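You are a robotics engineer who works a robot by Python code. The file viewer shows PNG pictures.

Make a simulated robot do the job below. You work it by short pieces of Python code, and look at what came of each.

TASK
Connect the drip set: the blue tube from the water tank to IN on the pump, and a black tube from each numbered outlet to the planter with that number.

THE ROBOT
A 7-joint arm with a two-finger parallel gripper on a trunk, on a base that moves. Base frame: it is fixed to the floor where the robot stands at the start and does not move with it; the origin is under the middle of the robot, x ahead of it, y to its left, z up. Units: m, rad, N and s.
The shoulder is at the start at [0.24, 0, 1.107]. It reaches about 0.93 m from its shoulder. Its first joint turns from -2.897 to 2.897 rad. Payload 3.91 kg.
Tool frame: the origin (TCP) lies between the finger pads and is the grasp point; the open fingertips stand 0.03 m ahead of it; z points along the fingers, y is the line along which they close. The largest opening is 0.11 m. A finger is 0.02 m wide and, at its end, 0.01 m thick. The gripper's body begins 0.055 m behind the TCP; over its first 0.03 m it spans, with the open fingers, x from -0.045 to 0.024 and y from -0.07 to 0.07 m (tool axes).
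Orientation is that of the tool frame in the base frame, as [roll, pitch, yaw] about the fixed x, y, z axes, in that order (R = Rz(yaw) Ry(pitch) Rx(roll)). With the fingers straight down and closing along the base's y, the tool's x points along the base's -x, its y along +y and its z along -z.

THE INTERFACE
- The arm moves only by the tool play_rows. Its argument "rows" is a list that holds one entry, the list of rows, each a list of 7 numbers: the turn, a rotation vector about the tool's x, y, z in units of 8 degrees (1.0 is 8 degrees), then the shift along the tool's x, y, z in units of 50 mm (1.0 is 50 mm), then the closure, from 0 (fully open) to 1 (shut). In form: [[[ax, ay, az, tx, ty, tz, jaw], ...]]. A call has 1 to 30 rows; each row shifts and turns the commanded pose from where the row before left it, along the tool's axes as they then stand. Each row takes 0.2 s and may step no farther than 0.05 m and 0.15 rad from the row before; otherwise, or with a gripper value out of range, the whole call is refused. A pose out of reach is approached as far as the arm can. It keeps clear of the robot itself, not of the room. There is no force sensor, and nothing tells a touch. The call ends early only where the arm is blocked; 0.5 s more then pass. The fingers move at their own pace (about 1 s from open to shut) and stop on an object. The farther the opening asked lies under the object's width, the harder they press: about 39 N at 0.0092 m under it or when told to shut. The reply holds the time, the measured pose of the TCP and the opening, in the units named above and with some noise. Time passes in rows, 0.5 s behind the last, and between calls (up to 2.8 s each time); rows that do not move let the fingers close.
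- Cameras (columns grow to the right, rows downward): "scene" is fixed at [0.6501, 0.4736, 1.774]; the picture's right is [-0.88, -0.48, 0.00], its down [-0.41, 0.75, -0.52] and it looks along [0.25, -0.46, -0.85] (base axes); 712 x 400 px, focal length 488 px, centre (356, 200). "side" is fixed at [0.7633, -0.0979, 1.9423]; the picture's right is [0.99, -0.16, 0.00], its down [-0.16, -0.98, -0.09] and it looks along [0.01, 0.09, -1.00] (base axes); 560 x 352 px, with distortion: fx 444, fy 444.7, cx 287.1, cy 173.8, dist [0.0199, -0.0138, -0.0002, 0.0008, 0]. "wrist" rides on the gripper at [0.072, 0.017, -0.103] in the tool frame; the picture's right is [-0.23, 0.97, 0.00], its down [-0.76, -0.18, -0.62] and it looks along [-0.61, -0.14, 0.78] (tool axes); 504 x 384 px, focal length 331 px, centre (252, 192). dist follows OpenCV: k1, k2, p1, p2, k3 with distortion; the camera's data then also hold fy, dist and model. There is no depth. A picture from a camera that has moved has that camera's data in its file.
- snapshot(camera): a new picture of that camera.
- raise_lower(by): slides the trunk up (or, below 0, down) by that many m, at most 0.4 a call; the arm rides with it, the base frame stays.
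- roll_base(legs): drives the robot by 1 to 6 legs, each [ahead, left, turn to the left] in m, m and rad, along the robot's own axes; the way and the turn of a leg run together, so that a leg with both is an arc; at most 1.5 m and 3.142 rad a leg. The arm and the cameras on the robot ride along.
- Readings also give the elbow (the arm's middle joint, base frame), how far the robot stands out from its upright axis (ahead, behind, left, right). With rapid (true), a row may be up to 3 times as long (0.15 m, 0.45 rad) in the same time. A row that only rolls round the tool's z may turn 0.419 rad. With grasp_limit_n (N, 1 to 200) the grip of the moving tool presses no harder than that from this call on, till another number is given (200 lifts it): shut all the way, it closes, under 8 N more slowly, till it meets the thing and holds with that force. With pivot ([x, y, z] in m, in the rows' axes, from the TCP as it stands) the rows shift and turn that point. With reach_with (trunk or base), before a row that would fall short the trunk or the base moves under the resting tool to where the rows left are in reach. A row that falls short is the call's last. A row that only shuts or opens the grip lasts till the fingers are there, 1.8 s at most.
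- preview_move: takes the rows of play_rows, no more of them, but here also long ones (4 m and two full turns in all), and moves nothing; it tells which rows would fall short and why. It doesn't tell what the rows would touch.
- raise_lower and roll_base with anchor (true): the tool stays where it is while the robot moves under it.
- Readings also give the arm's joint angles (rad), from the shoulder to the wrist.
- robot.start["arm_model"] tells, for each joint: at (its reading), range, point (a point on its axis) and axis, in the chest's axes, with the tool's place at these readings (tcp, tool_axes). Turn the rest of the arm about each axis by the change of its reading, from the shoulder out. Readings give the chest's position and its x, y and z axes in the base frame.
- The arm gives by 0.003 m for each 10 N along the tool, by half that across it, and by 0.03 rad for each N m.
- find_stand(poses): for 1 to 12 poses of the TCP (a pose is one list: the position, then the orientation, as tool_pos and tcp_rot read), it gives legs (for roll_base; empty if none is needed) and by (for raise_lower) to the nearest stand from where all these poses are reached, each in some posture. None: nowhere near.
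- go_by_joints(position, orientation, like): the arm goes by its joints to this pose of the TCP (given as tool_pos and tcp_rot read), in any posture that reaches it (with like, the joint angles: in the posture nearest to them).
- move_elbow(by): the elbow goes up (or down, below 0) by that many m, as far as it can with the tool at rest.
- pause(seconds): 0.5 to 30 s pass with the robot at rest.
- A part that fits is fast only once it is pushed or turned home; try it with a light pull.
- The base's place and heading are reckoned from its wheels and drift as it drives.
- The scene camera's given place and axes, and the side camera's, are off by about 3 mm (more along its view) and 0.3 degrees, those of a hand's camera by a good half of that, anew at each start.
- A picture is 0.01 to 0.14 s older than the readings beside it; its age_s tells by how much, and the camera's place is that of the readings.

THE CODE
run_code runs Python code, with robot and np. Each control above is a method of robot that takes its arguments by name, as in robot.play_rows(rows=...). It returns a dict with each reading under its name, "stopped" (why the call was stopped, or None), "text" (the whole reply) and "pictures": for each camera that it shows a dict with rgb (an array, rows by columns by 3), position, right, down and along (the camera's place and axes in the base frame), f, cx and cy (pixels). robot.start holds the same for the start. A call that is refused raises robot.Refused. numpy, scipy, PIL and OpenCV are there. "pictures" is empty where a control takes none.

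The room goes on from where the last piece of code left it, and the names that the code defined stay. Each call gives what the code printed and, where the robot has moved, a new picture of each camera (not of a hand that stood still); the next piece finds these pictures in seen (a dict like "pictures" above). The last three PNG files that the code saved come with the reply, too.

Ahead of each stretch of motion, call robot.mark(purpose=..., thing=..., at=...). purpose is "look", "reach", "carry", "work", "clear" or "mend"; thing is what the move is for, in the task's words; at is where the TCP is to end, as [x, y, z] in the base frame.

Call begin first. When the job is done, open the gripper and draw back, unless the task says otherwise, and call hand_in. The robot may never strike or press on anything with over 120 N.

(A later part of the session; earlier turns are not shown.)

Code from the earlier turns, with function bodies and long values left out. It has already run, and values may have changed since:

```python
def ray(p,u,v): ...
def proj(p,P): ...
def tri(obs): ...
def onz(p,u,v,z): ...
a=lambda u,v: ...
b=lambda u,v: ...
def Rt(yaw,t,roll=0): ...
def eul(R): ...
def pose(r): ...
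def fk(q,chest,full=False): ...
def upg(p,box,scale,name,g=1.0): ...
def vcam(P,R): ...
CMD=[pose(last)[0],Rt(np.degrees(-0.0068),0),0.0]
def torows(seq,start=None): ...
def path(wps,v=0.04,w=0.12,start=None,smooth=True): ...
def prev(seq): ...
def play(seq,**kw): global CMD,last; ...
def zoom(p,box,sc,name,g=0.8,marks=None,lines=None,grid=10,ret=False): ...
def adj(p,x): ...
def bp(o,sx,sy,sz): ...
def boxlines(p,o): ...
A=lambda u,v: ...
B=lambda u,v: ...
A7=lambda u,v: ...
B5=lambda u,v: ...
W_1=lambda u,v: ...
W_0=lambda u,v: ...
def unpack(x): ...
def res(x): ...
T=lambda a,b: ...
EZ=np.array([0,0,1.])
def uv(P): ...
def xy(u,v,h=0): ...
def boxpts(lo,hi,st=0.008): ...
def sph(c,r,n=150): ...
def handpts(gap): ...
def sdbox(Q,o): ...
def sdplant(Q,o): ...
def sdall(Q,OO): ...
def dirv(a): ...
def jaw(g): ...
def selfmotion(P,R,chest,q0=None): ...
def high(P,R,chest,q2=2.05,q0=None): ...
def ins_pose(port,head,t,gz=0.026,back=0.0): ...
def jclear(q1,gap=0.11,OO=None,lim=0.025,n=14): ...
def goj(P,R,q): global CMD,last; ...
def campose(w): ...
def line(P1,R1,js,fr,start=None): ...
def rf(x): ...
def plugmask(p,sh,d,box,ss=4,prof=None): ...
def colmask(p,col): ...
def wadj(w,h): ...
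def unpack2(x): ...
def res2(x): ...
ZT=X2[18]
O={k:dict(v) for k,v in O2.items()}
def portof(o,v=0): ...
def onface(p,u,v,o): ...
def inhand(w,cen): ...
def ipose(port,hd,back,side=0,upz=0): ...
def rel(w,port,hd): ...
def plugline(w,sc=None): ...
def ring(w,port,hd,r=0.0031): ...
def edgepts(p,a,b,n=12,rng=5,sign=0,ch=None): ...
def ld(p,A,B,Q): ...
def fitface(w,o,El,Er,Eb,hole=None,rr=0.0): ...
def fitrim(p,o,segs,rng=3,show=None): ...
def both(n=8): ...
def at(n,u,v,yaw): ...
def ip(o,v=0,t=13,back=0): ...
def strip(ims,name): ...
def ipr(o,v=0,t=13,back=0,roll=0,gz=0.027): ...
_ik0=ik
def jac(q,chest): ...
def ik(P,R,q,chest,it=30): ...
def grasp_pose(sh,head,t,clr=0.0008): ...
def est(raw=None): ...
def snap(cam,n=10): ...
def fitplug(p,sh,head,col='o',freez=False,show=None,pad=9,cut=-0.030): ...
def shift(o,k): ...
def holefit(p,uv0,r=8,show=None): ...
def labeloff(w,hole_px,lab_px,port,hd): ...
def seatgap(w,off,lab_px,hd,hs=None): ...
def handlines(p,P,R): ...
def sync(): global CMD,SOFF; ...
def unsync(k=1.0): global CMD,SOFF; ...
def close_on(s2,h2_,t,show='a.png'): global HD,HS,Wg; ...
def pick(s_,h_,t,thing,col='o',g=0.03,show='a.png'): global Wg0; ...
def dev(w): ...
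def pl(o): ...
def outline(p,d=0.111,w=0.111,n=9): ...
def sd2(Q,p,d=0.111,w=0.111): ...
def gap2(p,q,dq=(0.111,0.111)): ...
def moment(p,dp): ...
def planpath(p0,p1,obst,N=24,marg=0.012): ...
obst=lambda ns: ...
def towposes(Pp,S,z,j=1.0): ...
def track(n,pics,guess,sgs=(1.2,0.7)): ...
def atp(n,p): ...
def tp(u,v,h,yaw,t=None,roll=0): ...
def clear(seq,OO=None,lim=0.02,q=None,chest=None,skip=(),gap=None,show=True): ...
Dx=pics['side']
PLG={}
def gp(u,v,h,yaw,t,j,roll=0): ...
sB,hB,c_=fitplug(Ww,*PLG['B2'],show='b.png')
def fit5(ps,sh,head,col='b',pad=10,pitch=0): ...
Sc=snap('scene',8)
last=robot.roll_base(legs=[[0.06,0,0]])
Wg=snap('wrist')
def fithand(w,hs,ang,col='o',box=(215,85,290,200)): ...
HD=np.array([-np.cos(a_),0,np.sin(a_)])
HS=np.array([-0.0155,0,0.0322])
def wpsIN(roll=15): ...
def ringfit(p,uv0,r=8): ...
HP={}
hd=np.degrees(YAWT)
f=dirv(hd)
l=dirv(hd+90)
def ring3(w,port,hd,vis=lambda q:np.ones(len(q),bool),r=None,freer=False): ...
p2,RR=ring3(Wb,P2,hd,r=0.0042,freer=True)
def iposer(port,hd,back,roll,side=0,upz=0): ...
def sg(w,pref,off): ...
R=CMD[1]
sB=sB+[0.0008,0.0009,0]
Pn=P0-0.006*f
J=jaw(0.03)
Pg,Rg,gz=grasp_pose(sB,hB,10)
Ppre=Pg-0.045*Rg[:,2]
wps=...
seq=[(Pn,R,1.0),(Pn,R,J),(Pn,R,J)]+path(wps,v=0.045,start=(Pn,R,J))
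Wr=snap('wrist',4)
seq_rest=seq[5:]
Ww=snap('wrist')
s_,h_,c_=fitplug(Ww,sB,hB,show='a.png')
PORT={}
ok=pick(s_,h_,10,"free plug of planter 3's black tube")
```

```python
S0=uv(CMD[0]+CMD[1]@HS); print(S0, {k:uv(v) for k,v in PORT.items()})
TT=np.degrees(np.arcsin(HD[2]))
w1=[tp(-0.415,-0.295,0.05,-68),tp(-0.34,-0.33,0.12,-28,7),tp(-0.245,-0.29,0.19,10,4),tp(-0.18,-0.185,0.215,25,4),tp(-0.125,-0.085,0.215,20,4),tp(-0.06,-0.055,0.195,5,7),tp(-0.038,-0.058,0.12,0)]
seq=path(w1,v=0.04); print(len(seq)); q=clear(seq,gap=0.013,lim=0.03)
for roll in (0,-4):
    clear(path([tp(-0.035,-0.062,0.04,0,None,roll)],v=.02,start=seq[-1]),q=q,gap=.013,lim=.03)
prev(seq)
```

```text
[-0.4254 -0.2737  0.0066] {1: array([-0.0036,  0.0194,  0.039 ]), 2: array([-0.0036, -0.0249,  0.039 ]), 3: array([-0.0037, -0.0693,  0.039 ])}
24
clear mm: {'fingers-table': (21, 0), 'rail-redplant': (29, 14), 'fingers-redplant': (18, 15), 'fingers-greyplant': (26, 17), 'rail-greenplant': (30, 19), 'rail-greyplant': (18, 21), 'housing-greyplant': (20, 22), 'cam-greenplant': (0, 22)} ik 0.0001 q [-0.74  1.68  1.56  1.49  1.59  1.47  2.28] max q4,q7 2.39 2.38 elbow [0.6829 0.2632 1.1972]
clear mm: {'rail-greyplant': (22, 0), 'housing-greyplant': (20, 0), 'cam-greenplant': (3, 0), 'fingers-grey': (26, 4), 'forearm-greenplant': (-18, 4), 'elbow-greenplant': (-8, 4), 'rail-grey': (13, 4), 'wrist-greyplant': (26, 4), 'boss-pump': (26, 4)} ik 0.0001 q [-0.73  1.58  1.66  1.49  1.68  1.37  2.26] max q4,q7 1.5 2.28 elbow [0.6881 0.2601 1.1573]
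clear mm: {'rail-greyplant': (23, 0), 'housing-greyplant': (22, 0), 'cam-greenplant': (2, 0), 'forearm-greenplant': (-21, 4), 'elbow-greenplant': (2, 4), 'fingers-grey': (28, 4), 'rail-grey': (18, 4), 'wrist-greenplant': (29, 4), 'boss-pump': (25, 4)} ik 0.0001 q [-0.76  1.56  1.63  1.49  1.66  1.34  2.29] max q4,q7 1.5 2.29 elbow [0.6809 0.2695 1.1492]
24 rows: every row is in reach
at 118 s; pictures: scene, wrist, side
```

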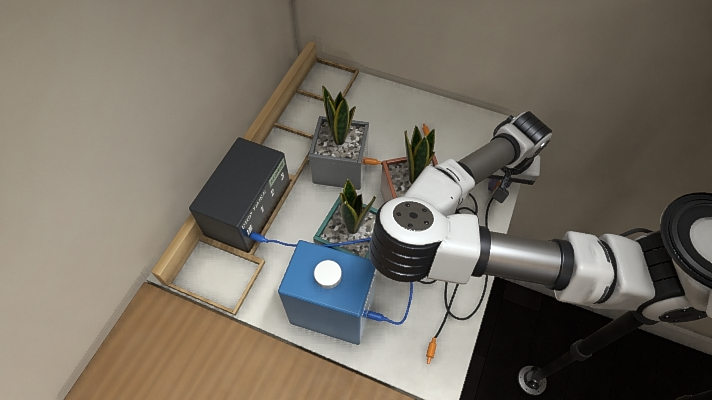

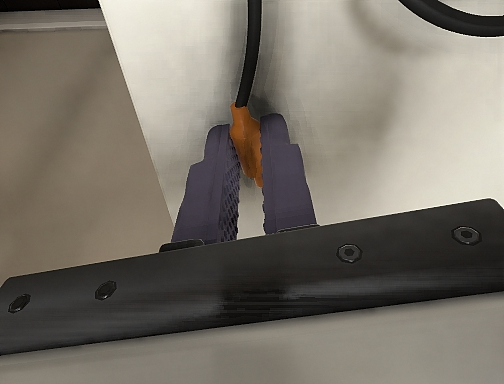

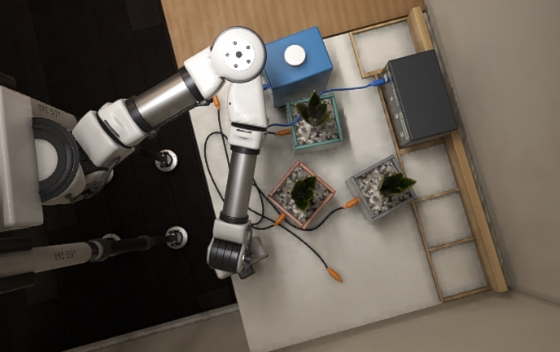

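```python
w1=[tp(-0.415,-0.295,0.05,-68),tp(-0.34,-0.335,0.12,-28,7),tp(-0.24,-0.295,0.19,10,4),tp(-0.175,-0.185,0.22,25,4),tp(-0.12,-0.085,0.22,22,4),tp(-0.055,-0.058,0.195,14,4),tp(-0.036,-0.06,0.125,11,5)]
seq=path(w1,v=0.04); print(len(seq)); q=clear(seq,gap=0.013,lim=0.03)
ch=np.array(last['chest position'])
for q2 in (1.87,2.0):
    qh=high(*seq[-1][:2],ch,q2,q0=q); print(np.round(qh,2),fk(qh,ch,True)[2][3])
    clear(path([tp(-0.034,-0.062,0.075,6,8),tp(-0.034,-0.063,0.04,0)],v=.02,start=seq[-1]),q=qh,gap=.013,lim=.03)
```

```text
23
clear mm: {'fingers-table': (21, 0), 'fingers-redplant': (22, 15), 'fingers-greyplant': (24, 16), 'rail-greyplant': (9, 20), 'housing-greyplant': (10, 22), 'cam-greenplant': (24, 22)} ik 0.0001 q [-0.68  1.7   1.57  1.38  1.52  1.55  2.14] max q4,q7 2.39 2.38 elbow [0.6959 0.2435 1.2024]
[-0.66  1.87  1.79  1.38  1.3   1.37  2.17] [0.6903 0.2314 1.2566]
clear mm: {'rail-greyplant': (12, 0), 'housing-greyplant': (10, 0), 'cam-greenplant': (19, 4), 'fingers-grey': (25, 2), 'wrist-greyplant': (25, 4), 'forearm-greenplant': (-1, 4), 'rail-grey': (13, 4), 'elbow-greenplant': (13, 4), 'boss-pump': (25, 4)} ik 0.0002 q [-0.68  1.77  1.87  1.48  1.47  1.18  2.26] max q4,q7 1.48 2.26 elbow [0.6918 0.2456 1.2175]
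[-0.65  1.92  1.84  1.38  1.25  1.33  2.18] [0.6889 0.2261 1.2695]
clear mm: {'rail-greyplant': (12, 0), 'housing-greyplant': (10, 0), 'cam-greenplant': (19, 4), 'fingers-grey': (25, 2), 'wrist-greyplant': (25, 4), 'forearm-greenplant': (1, 4), 'rail-grey': (13, 4), 'elbow-greenplant': (18, 4), 'boss-pump': (25, 4)} ik 0.0002 q [-0.67  1.81  1.92  1.48  1.43  1.15  2.27] max q4,q7 1.48 2.27 elbow [0.6923 0.2413 1.2282]
at 118 s; pictures: none, as the robot has not moved
```

```python
def elbowup(q,P,R,ch,by):
    q=np.array(q); z0=fk(q,ch,True)[2][3][2]
    for i in range(200):
        n=np.linalg.svd(jac(q,ch))[2][-1]; n*=np.sign(n[1]); q,e=_ik0(P,R,q+0.02*n,ch,10)
        if fk(q,ch,True)[2][3][2]>=z0+by: break
    return q
w1=[tp(-0.415,-0.295,0.05,-68),tp(-0.34,-0.335,0.12,-28,7),tp(-0.24,-0.295,0.19,10,4),tp(-0.175,-0.185,0.22,25,4),tp(-0.12,-0.08,0.22,20,4),tp(-0.055,-0.054,0.195,10,4),tp(-0.035,-0.057,0.125,7,4),tp(-0.033,-0.06,0.095,5,6)]
seq=path(w1,v=0.04); print(len(seq)); q=clear(seq,gap=0.013,lim=0.03)
for by in (0.06,0.08,0.1,0.12):
    qh=elbowup(q,*seq[-1][:2],ch,by); print(by,np.round(qh,2),fk(qh,ch,True)[2][3])
    s2_=path([tp(-0.033,-0.063,0.04,0)],v=.025,start=seq[-1]); q3=clear(s2_,q=qh,gap=.013,lim=.03)
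clear(path([tp(-0.02,-0.069,0.039,0),tp(0.0,-0.069,0.039,0)],v=.006,start=s2_[-1]),q=q3,gap=.013,lim=.03)
```

```text
24
clear mm: {'fingers-table': (21, 0), 'fingers-redplant': (22, 15), 'fingers-greyplant': (26, 16), 'rail-greyplant': (15, 21), 'housing-greyplant': (15, 23), 'cam-greenplant': (19, 22), 'elbow-greenplant': (19, 23)} ik 0.0001 q [-0.69  1.65  1.59  1.4   1.57  1.5   2.24] max q4,q7 2.39 2.38 elbow [0.6949 0.2483 1.1854]
0.06 [-0.66  1.85  1.84  1.4   1.33  1.3   2.26] [0.6917 0.2343 1.2466]
clear mm: {'rail-greyplant': (21, 0), 'housing-greyplant': (17, 0), 'cam-greenplant': (19, 0), 'fingers-grey': (25, 2), 'wrist-greyplant': (25, 2), 'forearm-greenplant': (1, 2), 'elbow-greenplant': (15, 2), 'rail-grey': (13, 2), 'boss-pump': (24, 2)} ik 0.0 q [-0.68  1.79  1.9   1.48  1.45  1.16  2.27] max q4,q7 1.48 2.27 elbow [0.6925 0.2428 1.2229]
0.08 [-0.64  1.92  1.92  1.4   1.24  1.23  2.28] [0.6906 0.225  1.2667]
clear mm: {'rail-greyplant': (21, 0), 'housing-greyplant': (17, 0), 'cam-greenplant': (19, 0), 'fingers-grey': (25, 2), 'wrist-greyplant': (25, 2), 'forearm-greenplant': (5, 2), 'rail-grey': (13, 2), 'boss-pump': (24, 2), 'elbow-greenplant': (24, 2)} ik 0.0001 q [-0.65  1.85  1.97  1.48  1.37  1.1   2.28] max q4,q7 1.48 2.28 elbow [0.6933 0.234  1.2417]
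0.1 [-0.61  1.99  2.03  1.4   1.14  1.16  2.31] [0.6894 0.2124 1.2873]
clear mm: {'rail-greyplant': (21, 0), 'housing-greyplant': (17, 0), 'cam-greenplant': (19, 0), 'fingers-grey': (25, 2), 'wrist-greyplant': (25, 2), 'forearm-greenplant': (7, 2), 'rail-grey': (13, 2), 'boss-pump': (24, 2), 'elbow-greenplant': (29, 2)} ik 0.0 q [-0.64  1.88  2.02  1.48  1.33  1.07  2.29] max q4,q7 1.48 2.3 elbow [0.6937 0.2287 1.2513]
0.12 [-0.57  2.05  2.13  1.4   1.04  1.1   2.35] [0.6883 0.1982 1.3057]
clear mm: {'rail-greyplant': (21, 0), 'housing-greyplant': (17, 0), 'cam-greenplant': (19, 0), 'fingers-grey': (25, 2), 'wrist-greyplant': (25, 2), 'forearm-greenplant': (9, 2), 'rail-grey': (13, 2), 'boss-pump': (24, 2)} ik 0.0 q [-0.62  1.92  2.06  1.48  1.28  1.03  2.3 ] max q4,q7 1.48 2.33 elbow [0.6941 0.222  1.2619]
clear mm: {'rail-grey': (12, 2), 'rail-greyplant': (24, 2), 'boss-pump': (13, 6), 'housing-greyplant': (19, 2), 'wrist-greyplant': (20, 2), 'cam-greenplant': (23, 0), 'fingers-grey': (19, 3), 'forearm-greenplant': (9, 0), 'elbow-greenplant': (19, 6), 'rail-pump': (13, 6), 'fingers-pump': (6, 6)} ik 0.0001 q [-0.56  1.84  2.04  1.31  1.29  1.09  2.38] max q4,q7 1.46 2.38 elbow [0.7099 0.2064 1.2381]
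at 118 s; pictures: none, as the robot has not moved
```

```python
unsync(1.0)
seq=path(w1,v=0.04)
robot.mark(purpose="carry",thing="planter 3's black tube to outlet 3",at=ipose(PORT[3],hd,0)[0].tolist())
play(seq); pics=both(4); zoom(pics['side'],(190,60,440,310),4,'a.png',g=0.7); zoom(pics['scene'],(240,90,520,340),4,'b.png',g=0.7); Wa=snap('wrist'); zoom(Wa,(100,0,420,260),3,'c.png',g=.6,lines=plugline(Wa)+[ring(Wa,PORT[k],hd,RR) for k in PORT])
```

```text
t 122.8 pos [1.0045 0.0455 0.9811] err mm [-6.5  2.5  0.1] rot err deg [-0.21  0.    0.09] gap 0.0124 q [-0.714, 1.676, 1.627, 1.433, 1.539, 1.466, 2.227] elbow [0.6924, 0.2539, 1.1956] stopped None
at 123 s; pictures: scene, wrist, side, a.png, b.png, c.png
```

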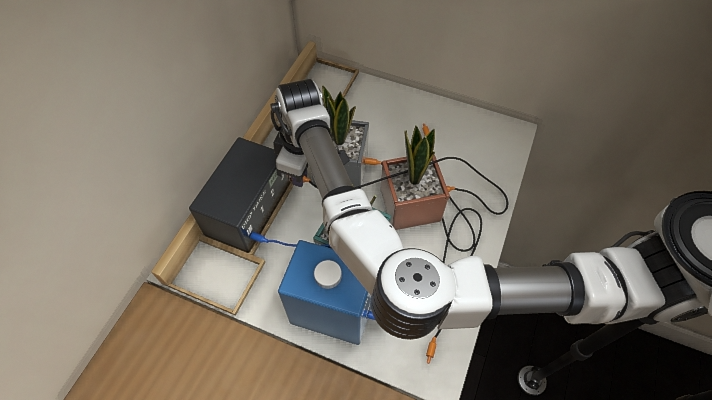

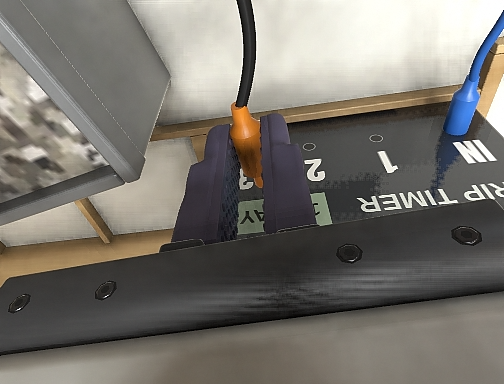

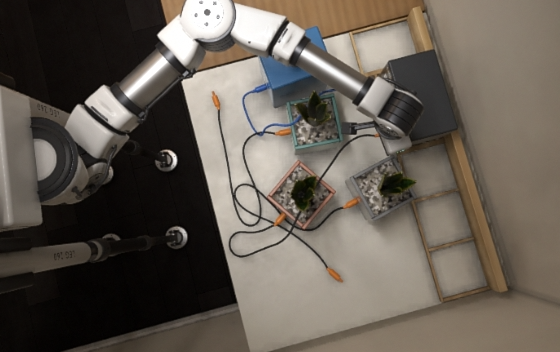

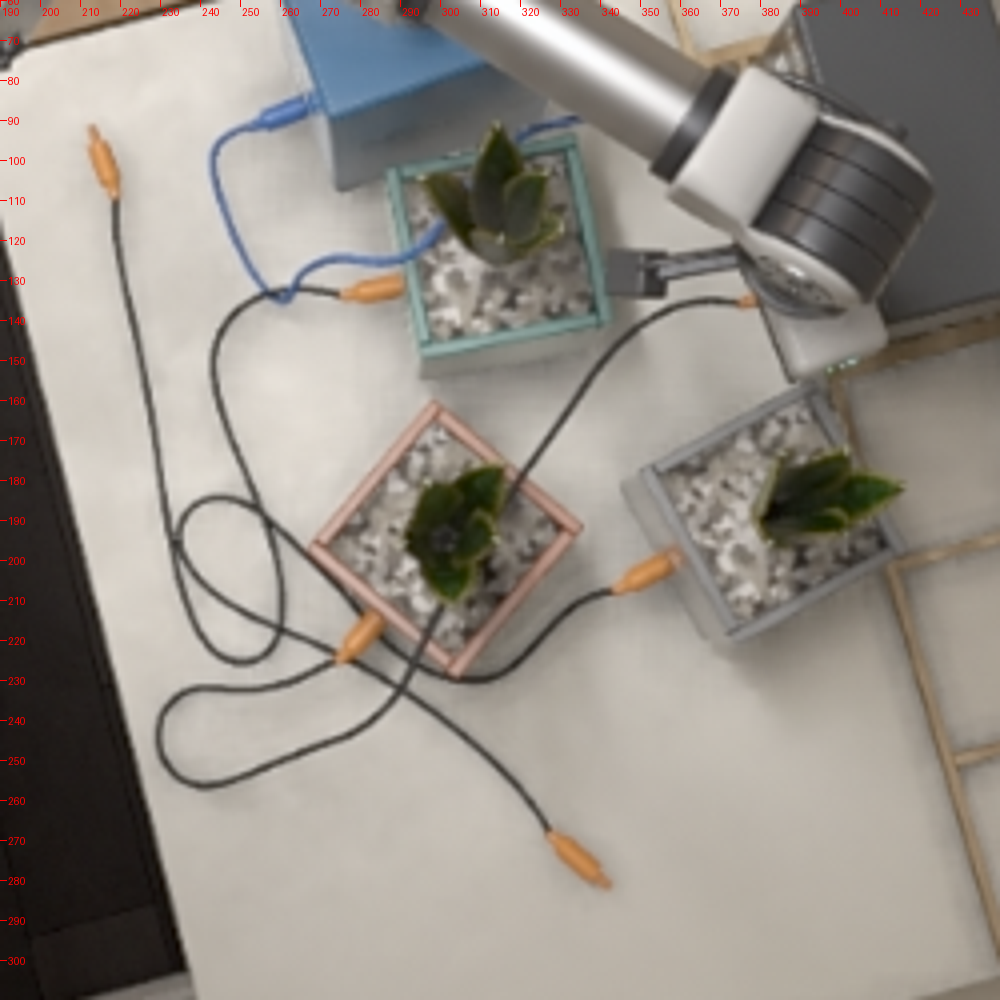

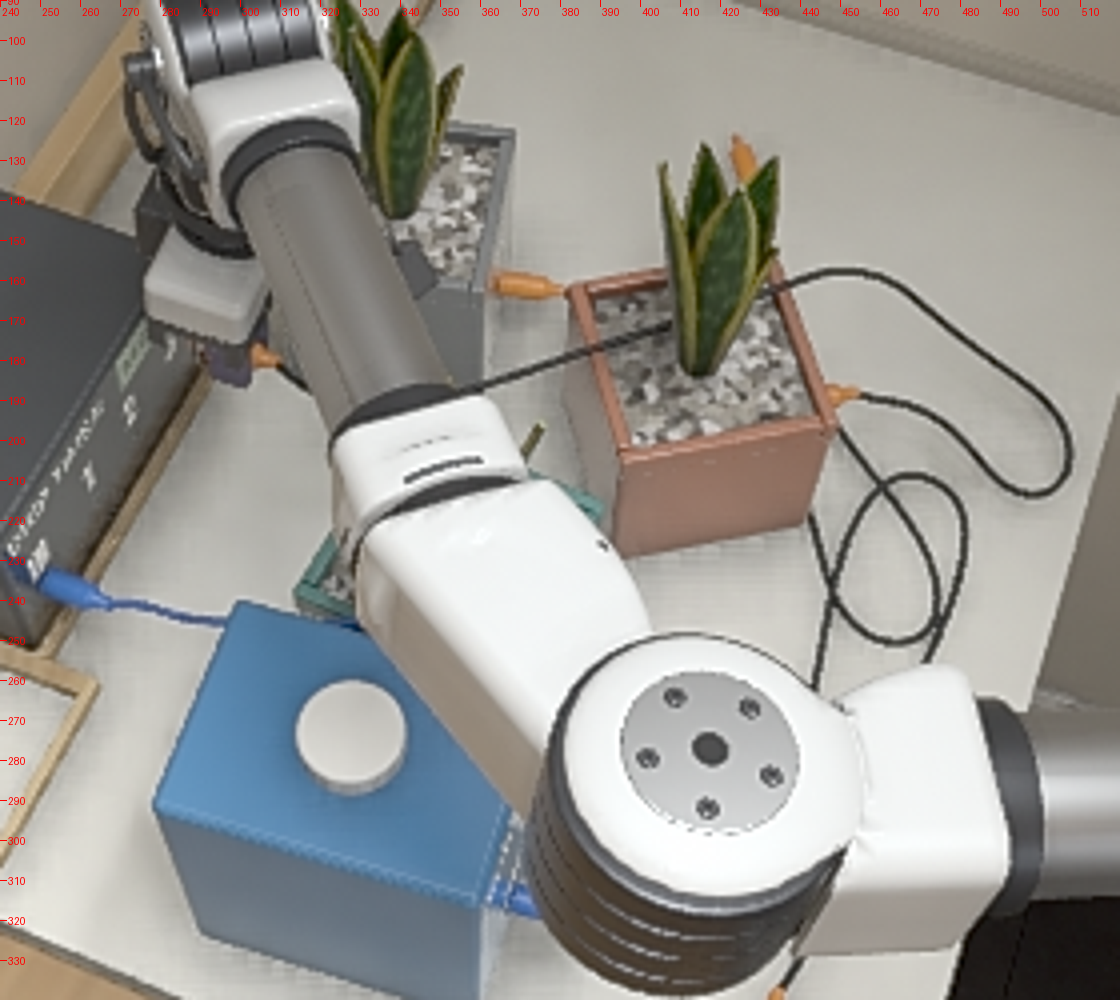

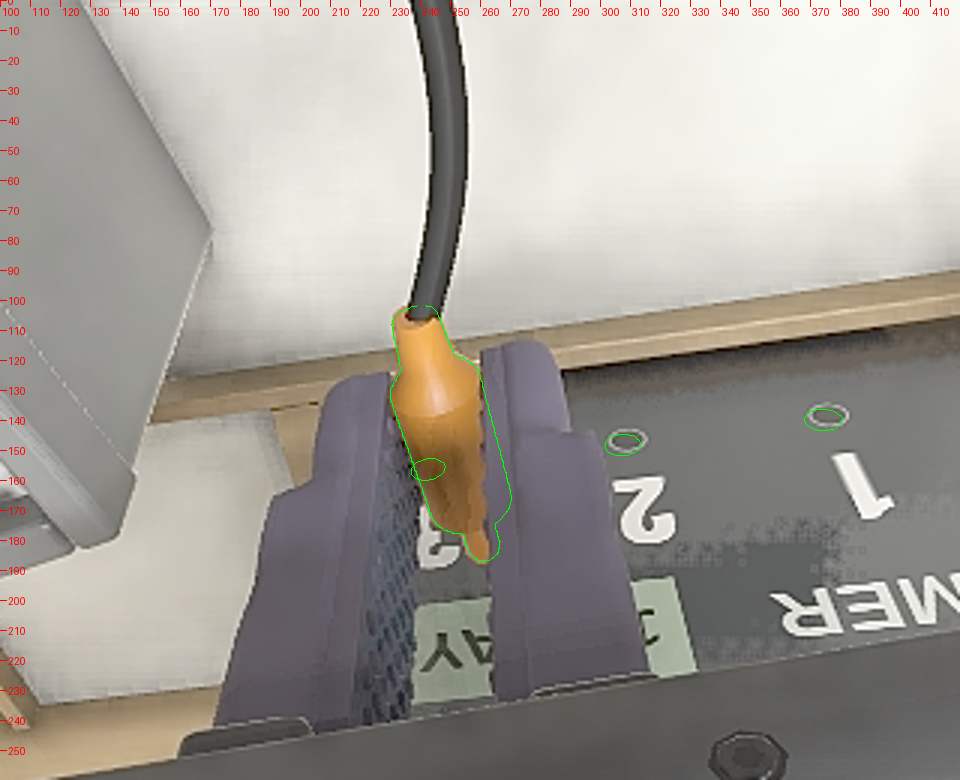

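```python
for k in (1,2):
    c,_=ringfit(Wa,proj(Wa,PORT[k]),10); print(k,uv(onz(Wa,*c,ZT+0.039)), uv(tri([(Wa,*c),HP[k][0]])[0]))
last=robot.move_elbow(by=0.08); print(last['joint angles'],last['elbow'],last['tool_pos'],last['stopped'])
P,R,_=tp(-0.032,-0.0625,0.040,0,8)
seq=path([(P,R,1.0)],v=.022); clear(seq,gap=.013,lim=.03)
play(seq); Wb=snap('wrist'); dev(Wb); print(uv(Wb['P']+Wb['R']@HS))
zoom(Wb,(200,120,440,260),4,'a.png',g=.6,lines=plugline(Wb)+[ring(Wb,PORT[k],hd,RR) for k in PORT])
zoom(Wb,(225,160,285,240),12,'b.png',g=.6)
```

```text
1 [-0.0047  0.0205  0.039 ] [-0.0057  0.0199  0.0411]
2 [-0.0047 -0.0237  0.039 ] [-0.0058 -0.024   0.0413]
[-0.648, 1.951, 1.969, 1.431, 1.196, 1.192, 2.285] [0.6894, 0.2248, 1.2807] [1.0056, 0.045, 0.9815] None
clear mm: {'rail-greyplant': (22, 0), 'housing-greyplant': (17, 0), 'cam-greenplant': (20, 0), 'fingers-grey': (26, 2), 'forearm-greenplant': (10, 2), 'rail-grey': (14, 2), 'boss-pump': (21, 2), 'wrist-greyplant': (26, 2), 'elbow-greenplant': (26, 2)} ik 0.0 q [-0.63  1.85  2.    1.44  1.32  1.11  2.32] max q4,q7 1.44 2.32 elbow [0.6976 0.2282 1.2464]
t 124.9 pos [1.0074 0.0431 0.9285] err mm [-3.6  1.   3.2] rot err deg [-0.03 -0.02  0.18] gap 0.0124 q [-0.644, 1.876, 2.016, 1.459, 1.3, 1.091, 2.314] elbow [0.6964, 0.2283, 1.2508] stopped None
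dev along,left,up mm [-3.4  2.3  2.6]
[-0.0354 -0.0602  0.0425]
at 125 s; pictures: scene, wrist, side, a.png, b.png
```

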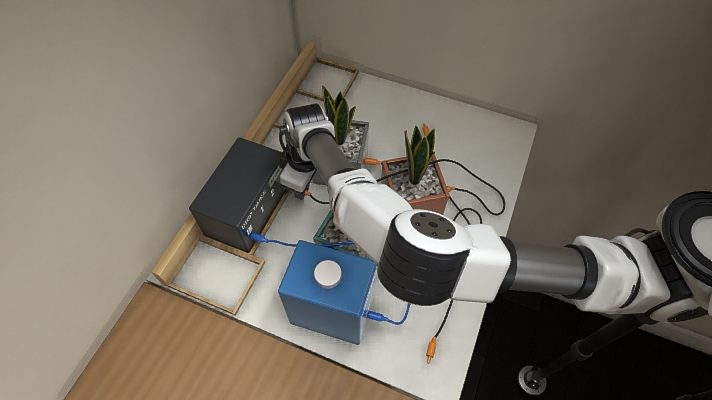

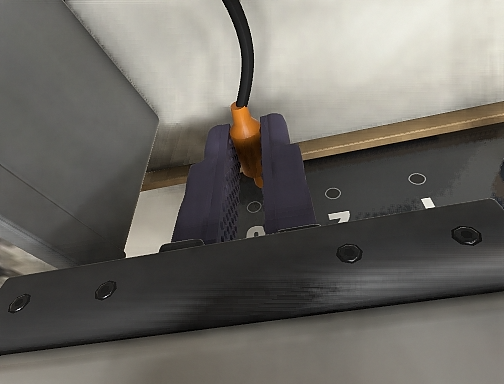

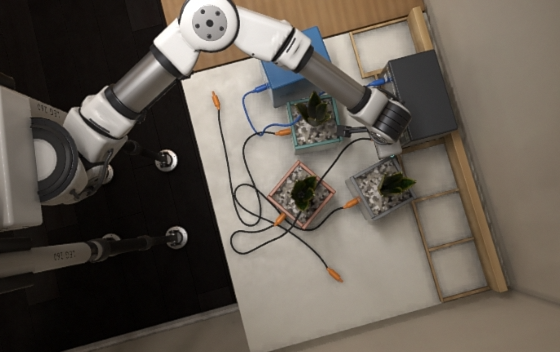

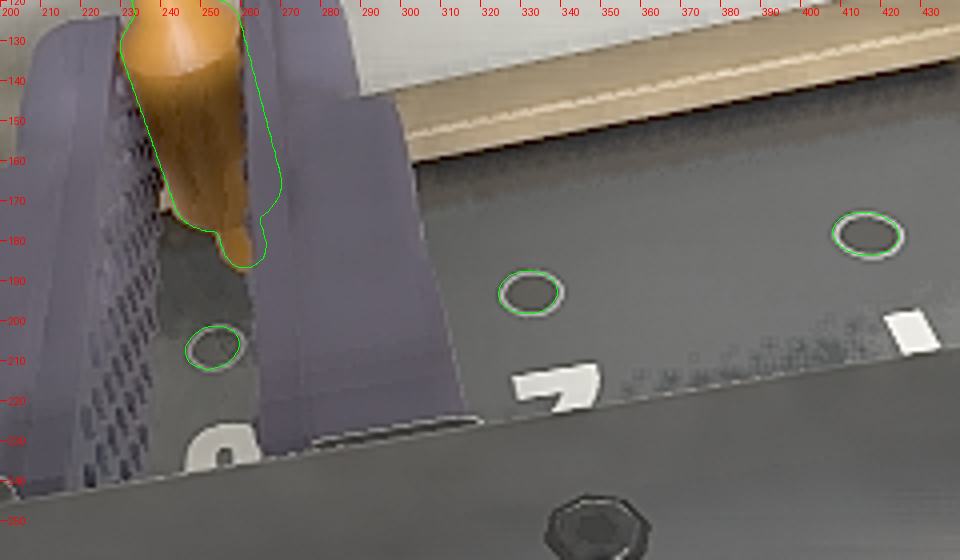

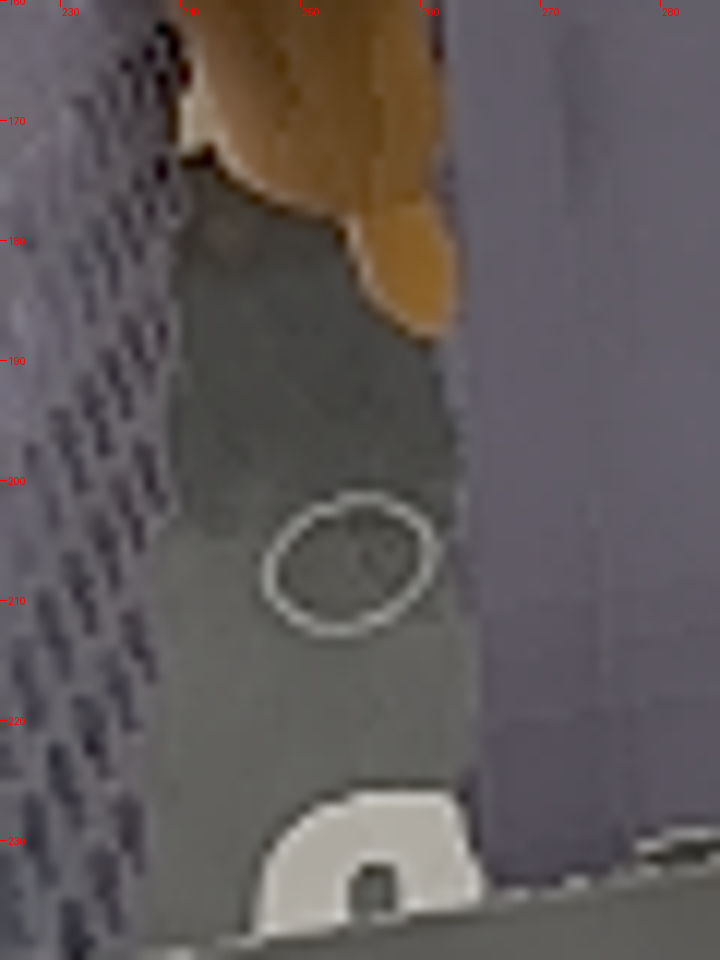

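```python
def rings(w,ks,h=0.0395):
    out={}
    for k in ks:
        c,_=ringfit(w,proj(w,PORT[k]),11); out[k]=onz(w,*c,ZT+h); print(k,uv(out[k]))
    return out
RG=rings(Wb,(1,2,3)); port=RG[3]; pref=RG[2]; off2=((pref-port)@l,0.0); print(off2)
def sg(w,pref,off):
    c,_=ringfit(w,proj(w,pref),11); return seatgap(w,off,c,hd)
sync()
P,R=ipose(port,hd,0.016)
seq=line(P,R,1.0,[.5,.85,1]); clear(seq,gap=.013,lim=.02)
play(seq); Wc=snap('wrist'); dev(Wc); rel(Wc,port,hd); print(sg(Wc,pref,off2)); rings(Wc,(1,2))
zoom(Wc,(225,150,285,230),12,'b.png',g=.6,lines=[ring(Wc,port,hd,RR)]+plugline(Wc))
```

```text
1 [-0.0035  0.0198  0.0395]
2 [-0.0037 -0.0244  0.0395]
3 [-0.0038 -0.0686  0.0395]
(np.float64(0.04420201304238042), 0.0)
sync mm [-3.6  1.9  2.6] deg [-0.05  0.05  0.18] cum [-3.6  1.9  2.6]
clear mm: {'rail-grey': (12, 2), 'forearm-greenplant': (11, 2), 'boss-pump': (17, 2), 'housing-greyplant': (20, 2), 'fingers-grey': (20, 2)} ik 0.0001 q [-0.6   1.86  2.02  1.42  1.32  1.07  2.31] max q4,q7 1.44 2.31 elbow [0.7026 0.2196 1.2473]
t 126.0 pos [1.0244 0.0386 0.9234] err mm [ 1.5  1.4 -0.8] rot err deg [-0.22  0.21 -0.19] gap 0.0124 q [-0.609, 1.854, 2.021, 1.403, 1.319, 1.077, 2.328] elbow [0.7019, 0.2186, 1.2448] stopped None
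dev along,left,up mm [ 1.8  1.  -0.6]
nose tip from hole mm: along -1.3 left 0.8 up -0.7 | heading err -0.21 pitch -0.21
[15.74 -0.51]
1 [-0.0029  0.0201  0.0395]
2 [-0.0031 -0.0242  0.0395]
at 126 s; pictures: scene, wrist, side, b.png
```

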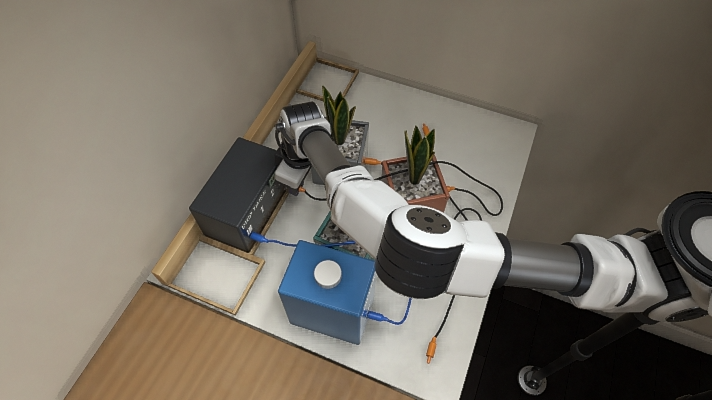

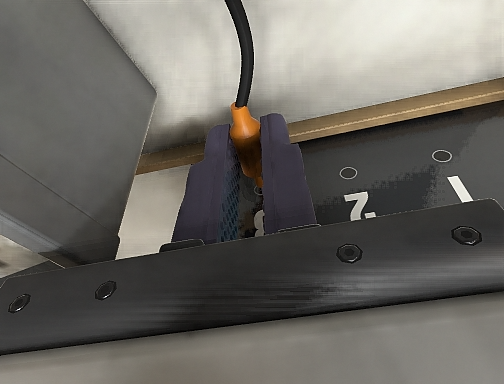

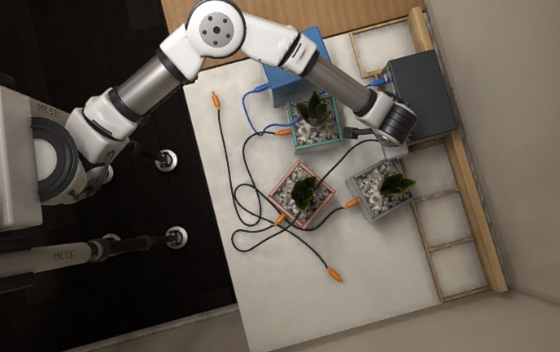

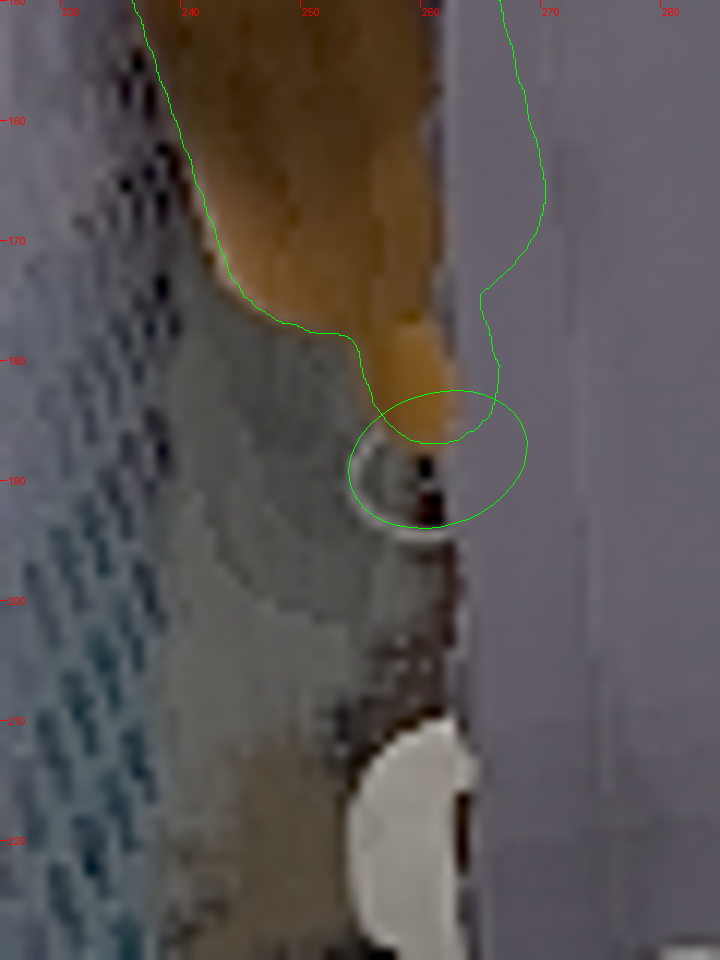

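```python
robot.mark(purpose="work",thing="planter 3's tube into outlet 3",at=ipose(port,hd,0)[0].tolist())
P0=CMD[0]-0.0005*l+0.0005*EZ; R=CMD[1]
play([(P0+k*f,R,1.0) for k in (0.002,0.006,0.010)]); Wd=snap('wrist',4); dev(Wd); rel(Wd,port,hd); g1=sg(Wd,pref,off2); print(g1)
if g1[0]<9.5:
    play([(P0+k*f,R,1.0) for k in (0.0145,0.019,0.022)]); Wd=snap('wrist'); dev(Wd); rel(Wd,port,hd); print(sg(Wd,pref,off2))
zoom(Wd,(200,80,460,260),4,'a.png',g=.6,lines=plugline(Wd))
```

```text
t 126.9 pos [1.0313 0.0389 0.9243] err mm [-1.6  1.2 -0.4] rot err deg [-0.11  0.22 -0.06] gap 0.0124 q [-0.592, 1.841, 2.019, 1.36, 1.314, 1.091, 2.349] elbow [0.7073, 0.2134, 1.2405] stopped None
dev along,left,up mm [-0.5  1.2 -0.3]
nose tip from hole mm: along 6.3 left 0.6 up 0.0 | heading err -0.12 pitch -0.26
[ 6.53 -0.09]
t 127.8 pos [1.0397 0.0378 0.9236] err mm [-5.2 -1.1 -1.1] rot err deg [-0.13  0.97 -0.11] gap 0.0124 q [-0.567, 1.822, 2.016, 1.3, 1.3, 1.115, 2.384] elbow [0.7118, 0.2067, 1.2358] stopped None
dev along,left,up mm [-5.4  0.2 -0.2]
nose tip from hole mm: along 13.2 left -0.4 up -0.2 | heading err -0.13 pitch -0.89
[-0.75 -0.11]
at 128 s; pictures: scene, wrist, side, a.png
```

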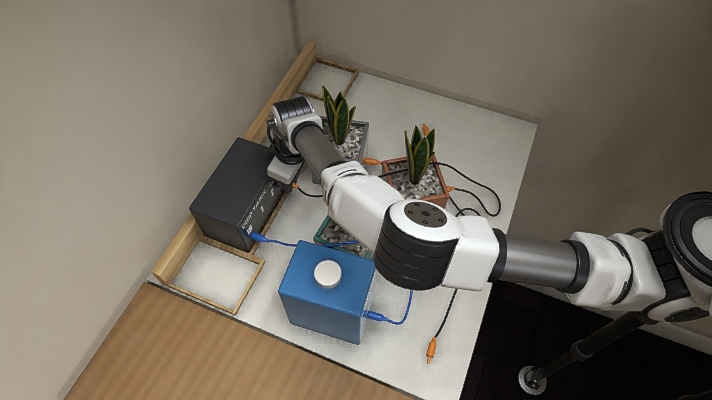

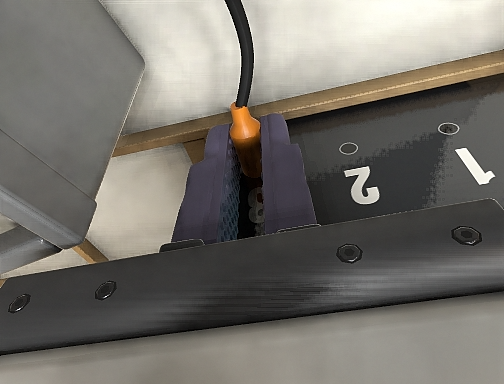

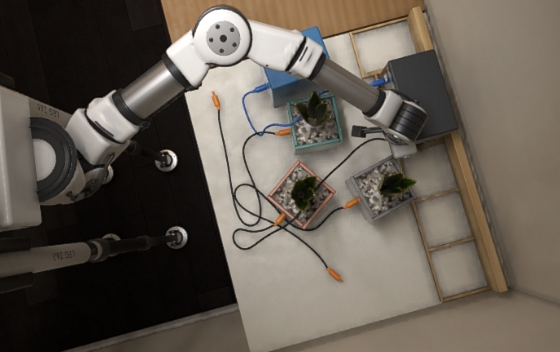

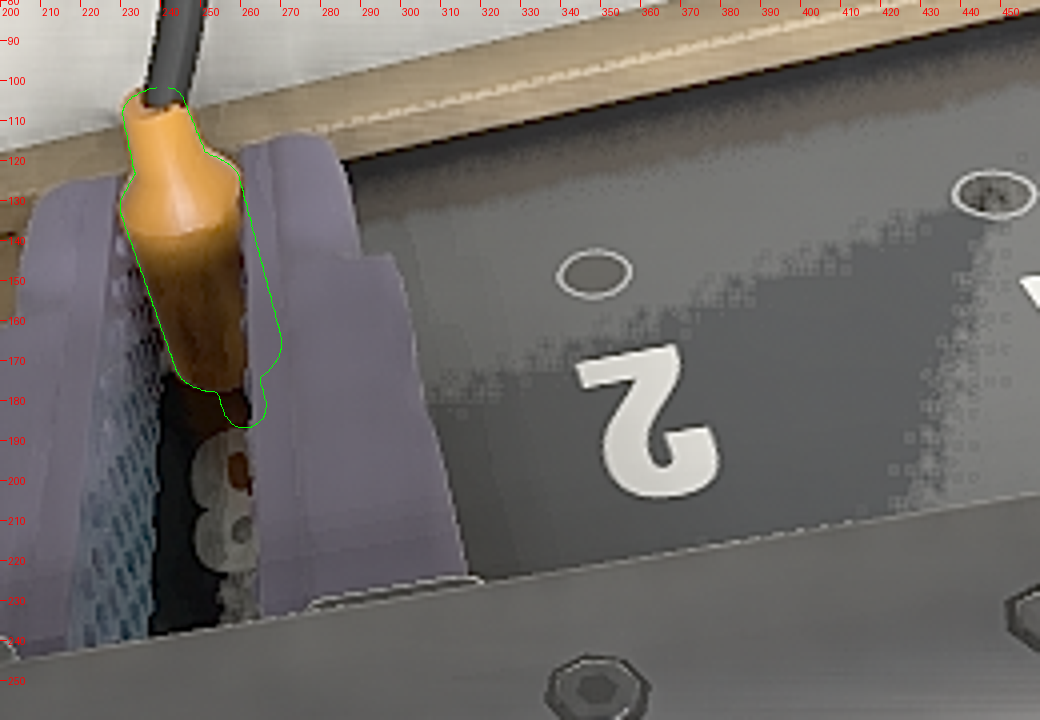

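```python
P0=CMD[0].copy()
play([(P0-k*f,R,1.0) for k in (0.005,0.0095)]); We=snap('wrist'); dev(We); rel(We,port,hd); print(sg(We,pref,off2))
ims=[zoom(w_,(225,140,285,230),7,None,g=.45,lines=plugline(w_),ret=True) for w_ in (Wd,We)]; strip(ims,'a.png')
pics=both(6); sC,hC,c_=fitplug(pics['side'],*PLG['C2'],pad=4); print(sC,hC,PLG['C2'])
```

```text
t 128.5 pos [1.0402 0.0391 0.925 ] err mm [4.8 1.2 0.3] rot err deg [-0.21 -0.48 -0.09] gap 0.0124 q [-0.585, 1.833, 2.016, 1.337, 1.318, 1.087, 2.358] elbow [0.7057, 0.2132, 1.2364] stopped None
dev along,left,up mm [ 4.3  0.9 -0.7]
nose tip from hole mm: along 14.0 left 0.2 up -0.0 | heading err -0.07 pitch 0.35
[-0.63 -0.05]
[ 0.8624 -0.2683  0.8648] -51.06297552916802 (array([ 0.8624, -0.2692,  0.8648]), np.float64(-50.69818976184722))
at 129 s; pictures: scene, wrist, side, a.png
```

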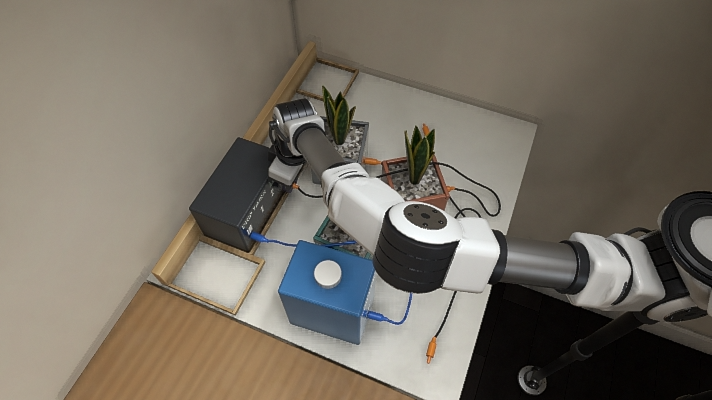

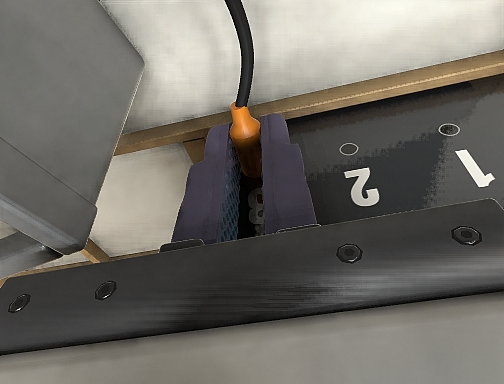

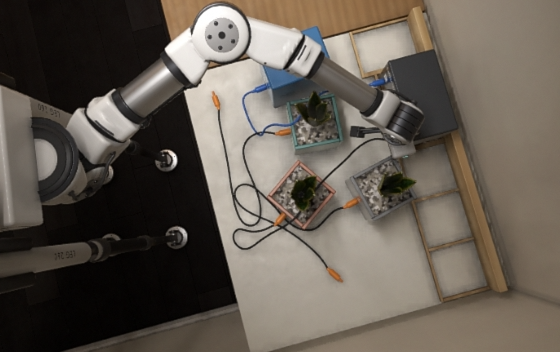

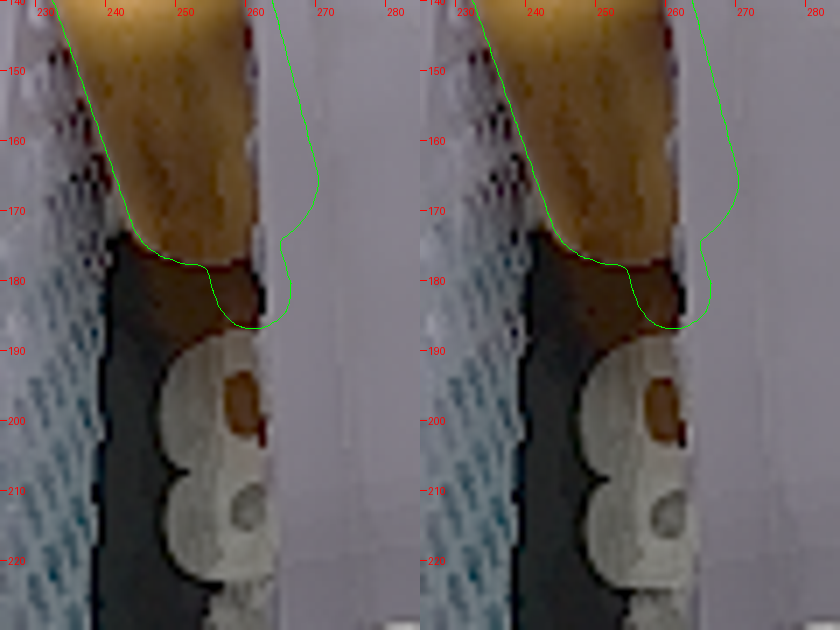

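```python
strip([zoom(Dx,(275,160,335,225),10,None,g=.5,ret=True),zoom(Sc,(390,115,450,200),8,None,g=.6,ret=True)],'a.png')
ch=np.array(last['chest position'])
for t in (4,7,10,13):
    P,R_,gz=grasp_pose(sC,hC,t); q=high(P,R_,ch,1.87,q0=np.array(last['joint angles'])); print(t,end=' '); clear([(P,R_,1)],q=q,gap=.03,lim=.03)
for t in (4,7,10):
    P,R_=ipr(O['pump'],-.0244,t,0.003); q=high(P,R_,ch,1.85,q0=np.array(last['joint angles'])); print(t,end=' '); clear([(P,R_,1)],q=q,gap=.03,lim=.03)
```

```text
4 clear mm: {'fingers-table': (2, 0), 'forearm-redplant': (11, 0), 'elbow-redplant': (10, 0)} ik 0.0 q [-0.15  1.87  2.04  1.66  1.31  1.03  2.64] max q4,q7 1.66 2.64 elbow [0.7451 0.0681 1.2506]
7 clear mm: {'cam-red': (27, 0), 'fingers-table': (2, 0), 'forearm-redplant': (5, 0), 'elbow-redplant': (9, 0)} ik 0.0 q [-0.18  1.87  2.02  1.71  1.37  0.99  2.6 ] max q4,q7 1.71 2.6 elbow [0.7443 0.0794 1.2504]
10 clear mm: {'cam-red': (19, 0), 'fingers-table': (2, 0), 'forearm-redplant': (0, 0), 'elbow-redplant': (7, 0)} ik 0.0 q [-0.21  1.87  2.01  1.75  1.43  0.95  2.56] max q4,q7 1.75 2.56 elbow [0.7433 0.0903 1.2497]
13 clear mm: {'cam-red': (12, 0), 'fingers-table': (2, 0), 'forearm-redplant': (-8, 0), 'elbow-redplant': (5, 0)} ik 0.0 q [-0.24  1.86  2.    1.8   1.5   0.91  2.52] max q4,q7 1.8 2.52 elbow [0.7423 0.1012 1.2479]
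4 clear mm: {'rail-pump': (11, 0), 'boss-pump': (11, 0), 'fingers-pump': (9, 0), 'forearm-greenplant': (27, 0), 'elbow-greenplant': (29, 0)} ik 0.0 q [-0.58  1.85  2.09  1.23  1.14  1.15  2.54] max q4,q7 1.23 2.54 elbow [0.7065 0.2134 1.242 ]
7 clear mm: {'rail-pump': (13, 0), 'boss-pump': (12, 0), 'fingers-pump': (9, 0), 'forearm-greenplant': (23, 0)} ik 0.0 q [-0.61  1.86  2.06  1.29  1.21  1.1   2.49] max q4,q7 1.29 2.49 elbow [0.7004 0.2236 1.2435]
10 clear mm: {'rail-pump': (15, 0), 'boss-pump': (14, 0), 'cam-greenplant': (29, 0), 'fingers-pump': (9, 0), 'forearm-greenplant': (16, 0)} ik 0.0 q [-0.64  1.86  2.04  1.35  1.29  1.06  2.43] max q4,q7 1.35 2.43 elbow [0.6945 0.233  1.2444]
at 129 s; pictures: a.png
```

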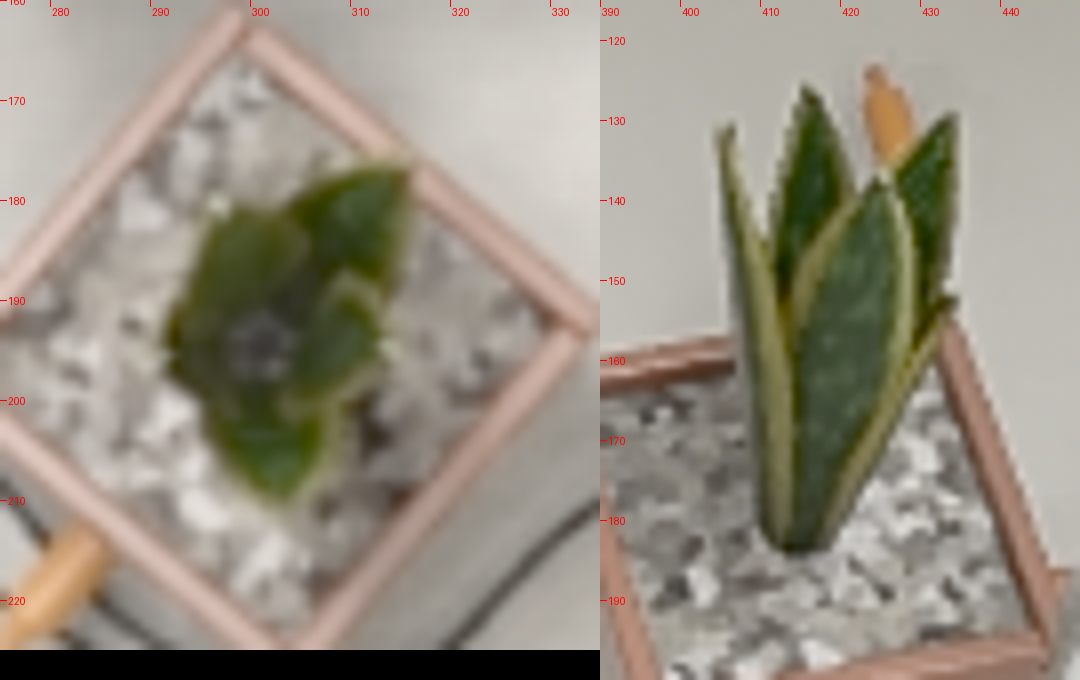

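```python
tips=[]
for a,b in [((316.5,176.5),(405.5,130)),((314,195),(416,125.5)),((303,211),(434.5,129)),((297,181),(425,136)),((291.5,195),(434.5,152))]:
    P,e=tri([(Dx,*a),(Sc,*b)]); tips.append(P); print(P,P[2]-ZT,e)
def tipclear(q,ch,tips):
    pts=fk(q,ch,True)[2]; Fa=np.linspace(pts[4],pts[5],40); El=np.linspace(pts[3],pts[4]+0.2*(pts[5]-pts[4]),12)
    return [round(1e3*min(np.linalg.norm(Fa-T,axis=1).min()-0.033,np.linalg.norm(El-T,axis=1).min()-0.055)) for T in tips]
for t in (4,7,10):
    P,R_,gz=grasp_pose(sC,hC,t)
    for q2 in (1.7,1.8,1.87):
        q=high(P,R_,ch,q2,q0=np.array(last['joint angles'])); print(t,round(q[1],2),tipclear(q,ch,tips))
```

```text
[ 0.8309 -0.0383  1.1196] 0.26147628189596683 [array([-0.2,  0.1]), array([-0.3, -0.1])]
[ 0.8228 -0.0707  1.1018] 0.24363579966037552 [array([ 0.3, -0.1]), array([0.3, 0.1])]
[ 0.7967 -0.0974  1.0793] 0.2211144866206689 [array([-0.4,  0.1]), array([-0.4, -0.1])]
[ 0.7945 -0.0406  1.1218] 0.263599656831502 [array([ 0.3, -0.1]), array([0.3, 0.1])]
[ 0.7795 -0.0625  1.0616] 0.20340143651735287 [array([-0.6,  0.2]), array([-0.7, -0.2])]
4 1.69 [-15, -4, 28, -20, 40]
4 1.79 [4, 13, 41, -1, 57]
4 1.88 [23, 30, 53, 17, 72]
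7 1.71 [-14, 2, 26, -20, 41]
7 1.81 [5, 18, 38, -2, 58]
7 1.87 [19, 30, 46, 12, 70]
10 1.7 [-15, 5, 20, -26, 39]
10 1.8 [2, 19, 32, -7, 56]
10 1.87 [16, 31, 40, 7, 68]
at 129 s; pictures: none, as the robot has not moved
```

```python
Pn=P0-0.0055*f; J=jaw(0.03); R=CMD[1]
Pg,Rg,gz=grasp_pose(sC,hC,6); Ppre=Pg-0.055*Rg[:,2]
wps=[(Pn-0.04*R[:,2]+0.003*l,R,J),gp(-0.032,-0.058,0.14,2,6,J),gp(-0.06,-0.06,0.24,0,4,J),gp(-0.15,-0.14,0.30,-18,3,J),gp(-0.21,-0.28,0.25,-42,4,J),gp(-0.237,-0.337,0.14,-55,6,J),(Ppre,Rg,J)]
seq=[(Pn,R,1.0),(Pn,R,J),(Pn,R,J)]+path(wps,v=0.045,start=(Pn,R,J)); print(len(seq)); q=clear(seq,gap=0.03,lim=0.025); print(tipclear(q,ch,tips)); prev(seq)
```

```text
21
clear mm: {'rail-pump': (16, 0), 'rail-grey': (13, 0), 'boss-pump': (14, 0), 'housing-greyplant': (18, 4), 'wrist-greyplant': (23, 0), 'fingers-pump': (9, 0), 'fingers-grey': (12, 0), 'forearm-greenplant': (15, 0), 'elbow-greenplant': (15, 20), 'rail-greyplant': (21, 4), 'elbow-redplant': (-15, 20), 'elbowcap-greenplant': (5, 20), 'forearm-redplant': (4, 20)} ik 0.0 q [-0.29  1.6   1.62  1.73  1.6   1.43  2.59] max q4,q7 1.73 2.59 elbow [0.7505 0.1186 1.1682]
[-8, 13, 45, -14, 50]
21 rows: every row is in reach
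at 129 s; pictures: scene, wrist, side
```

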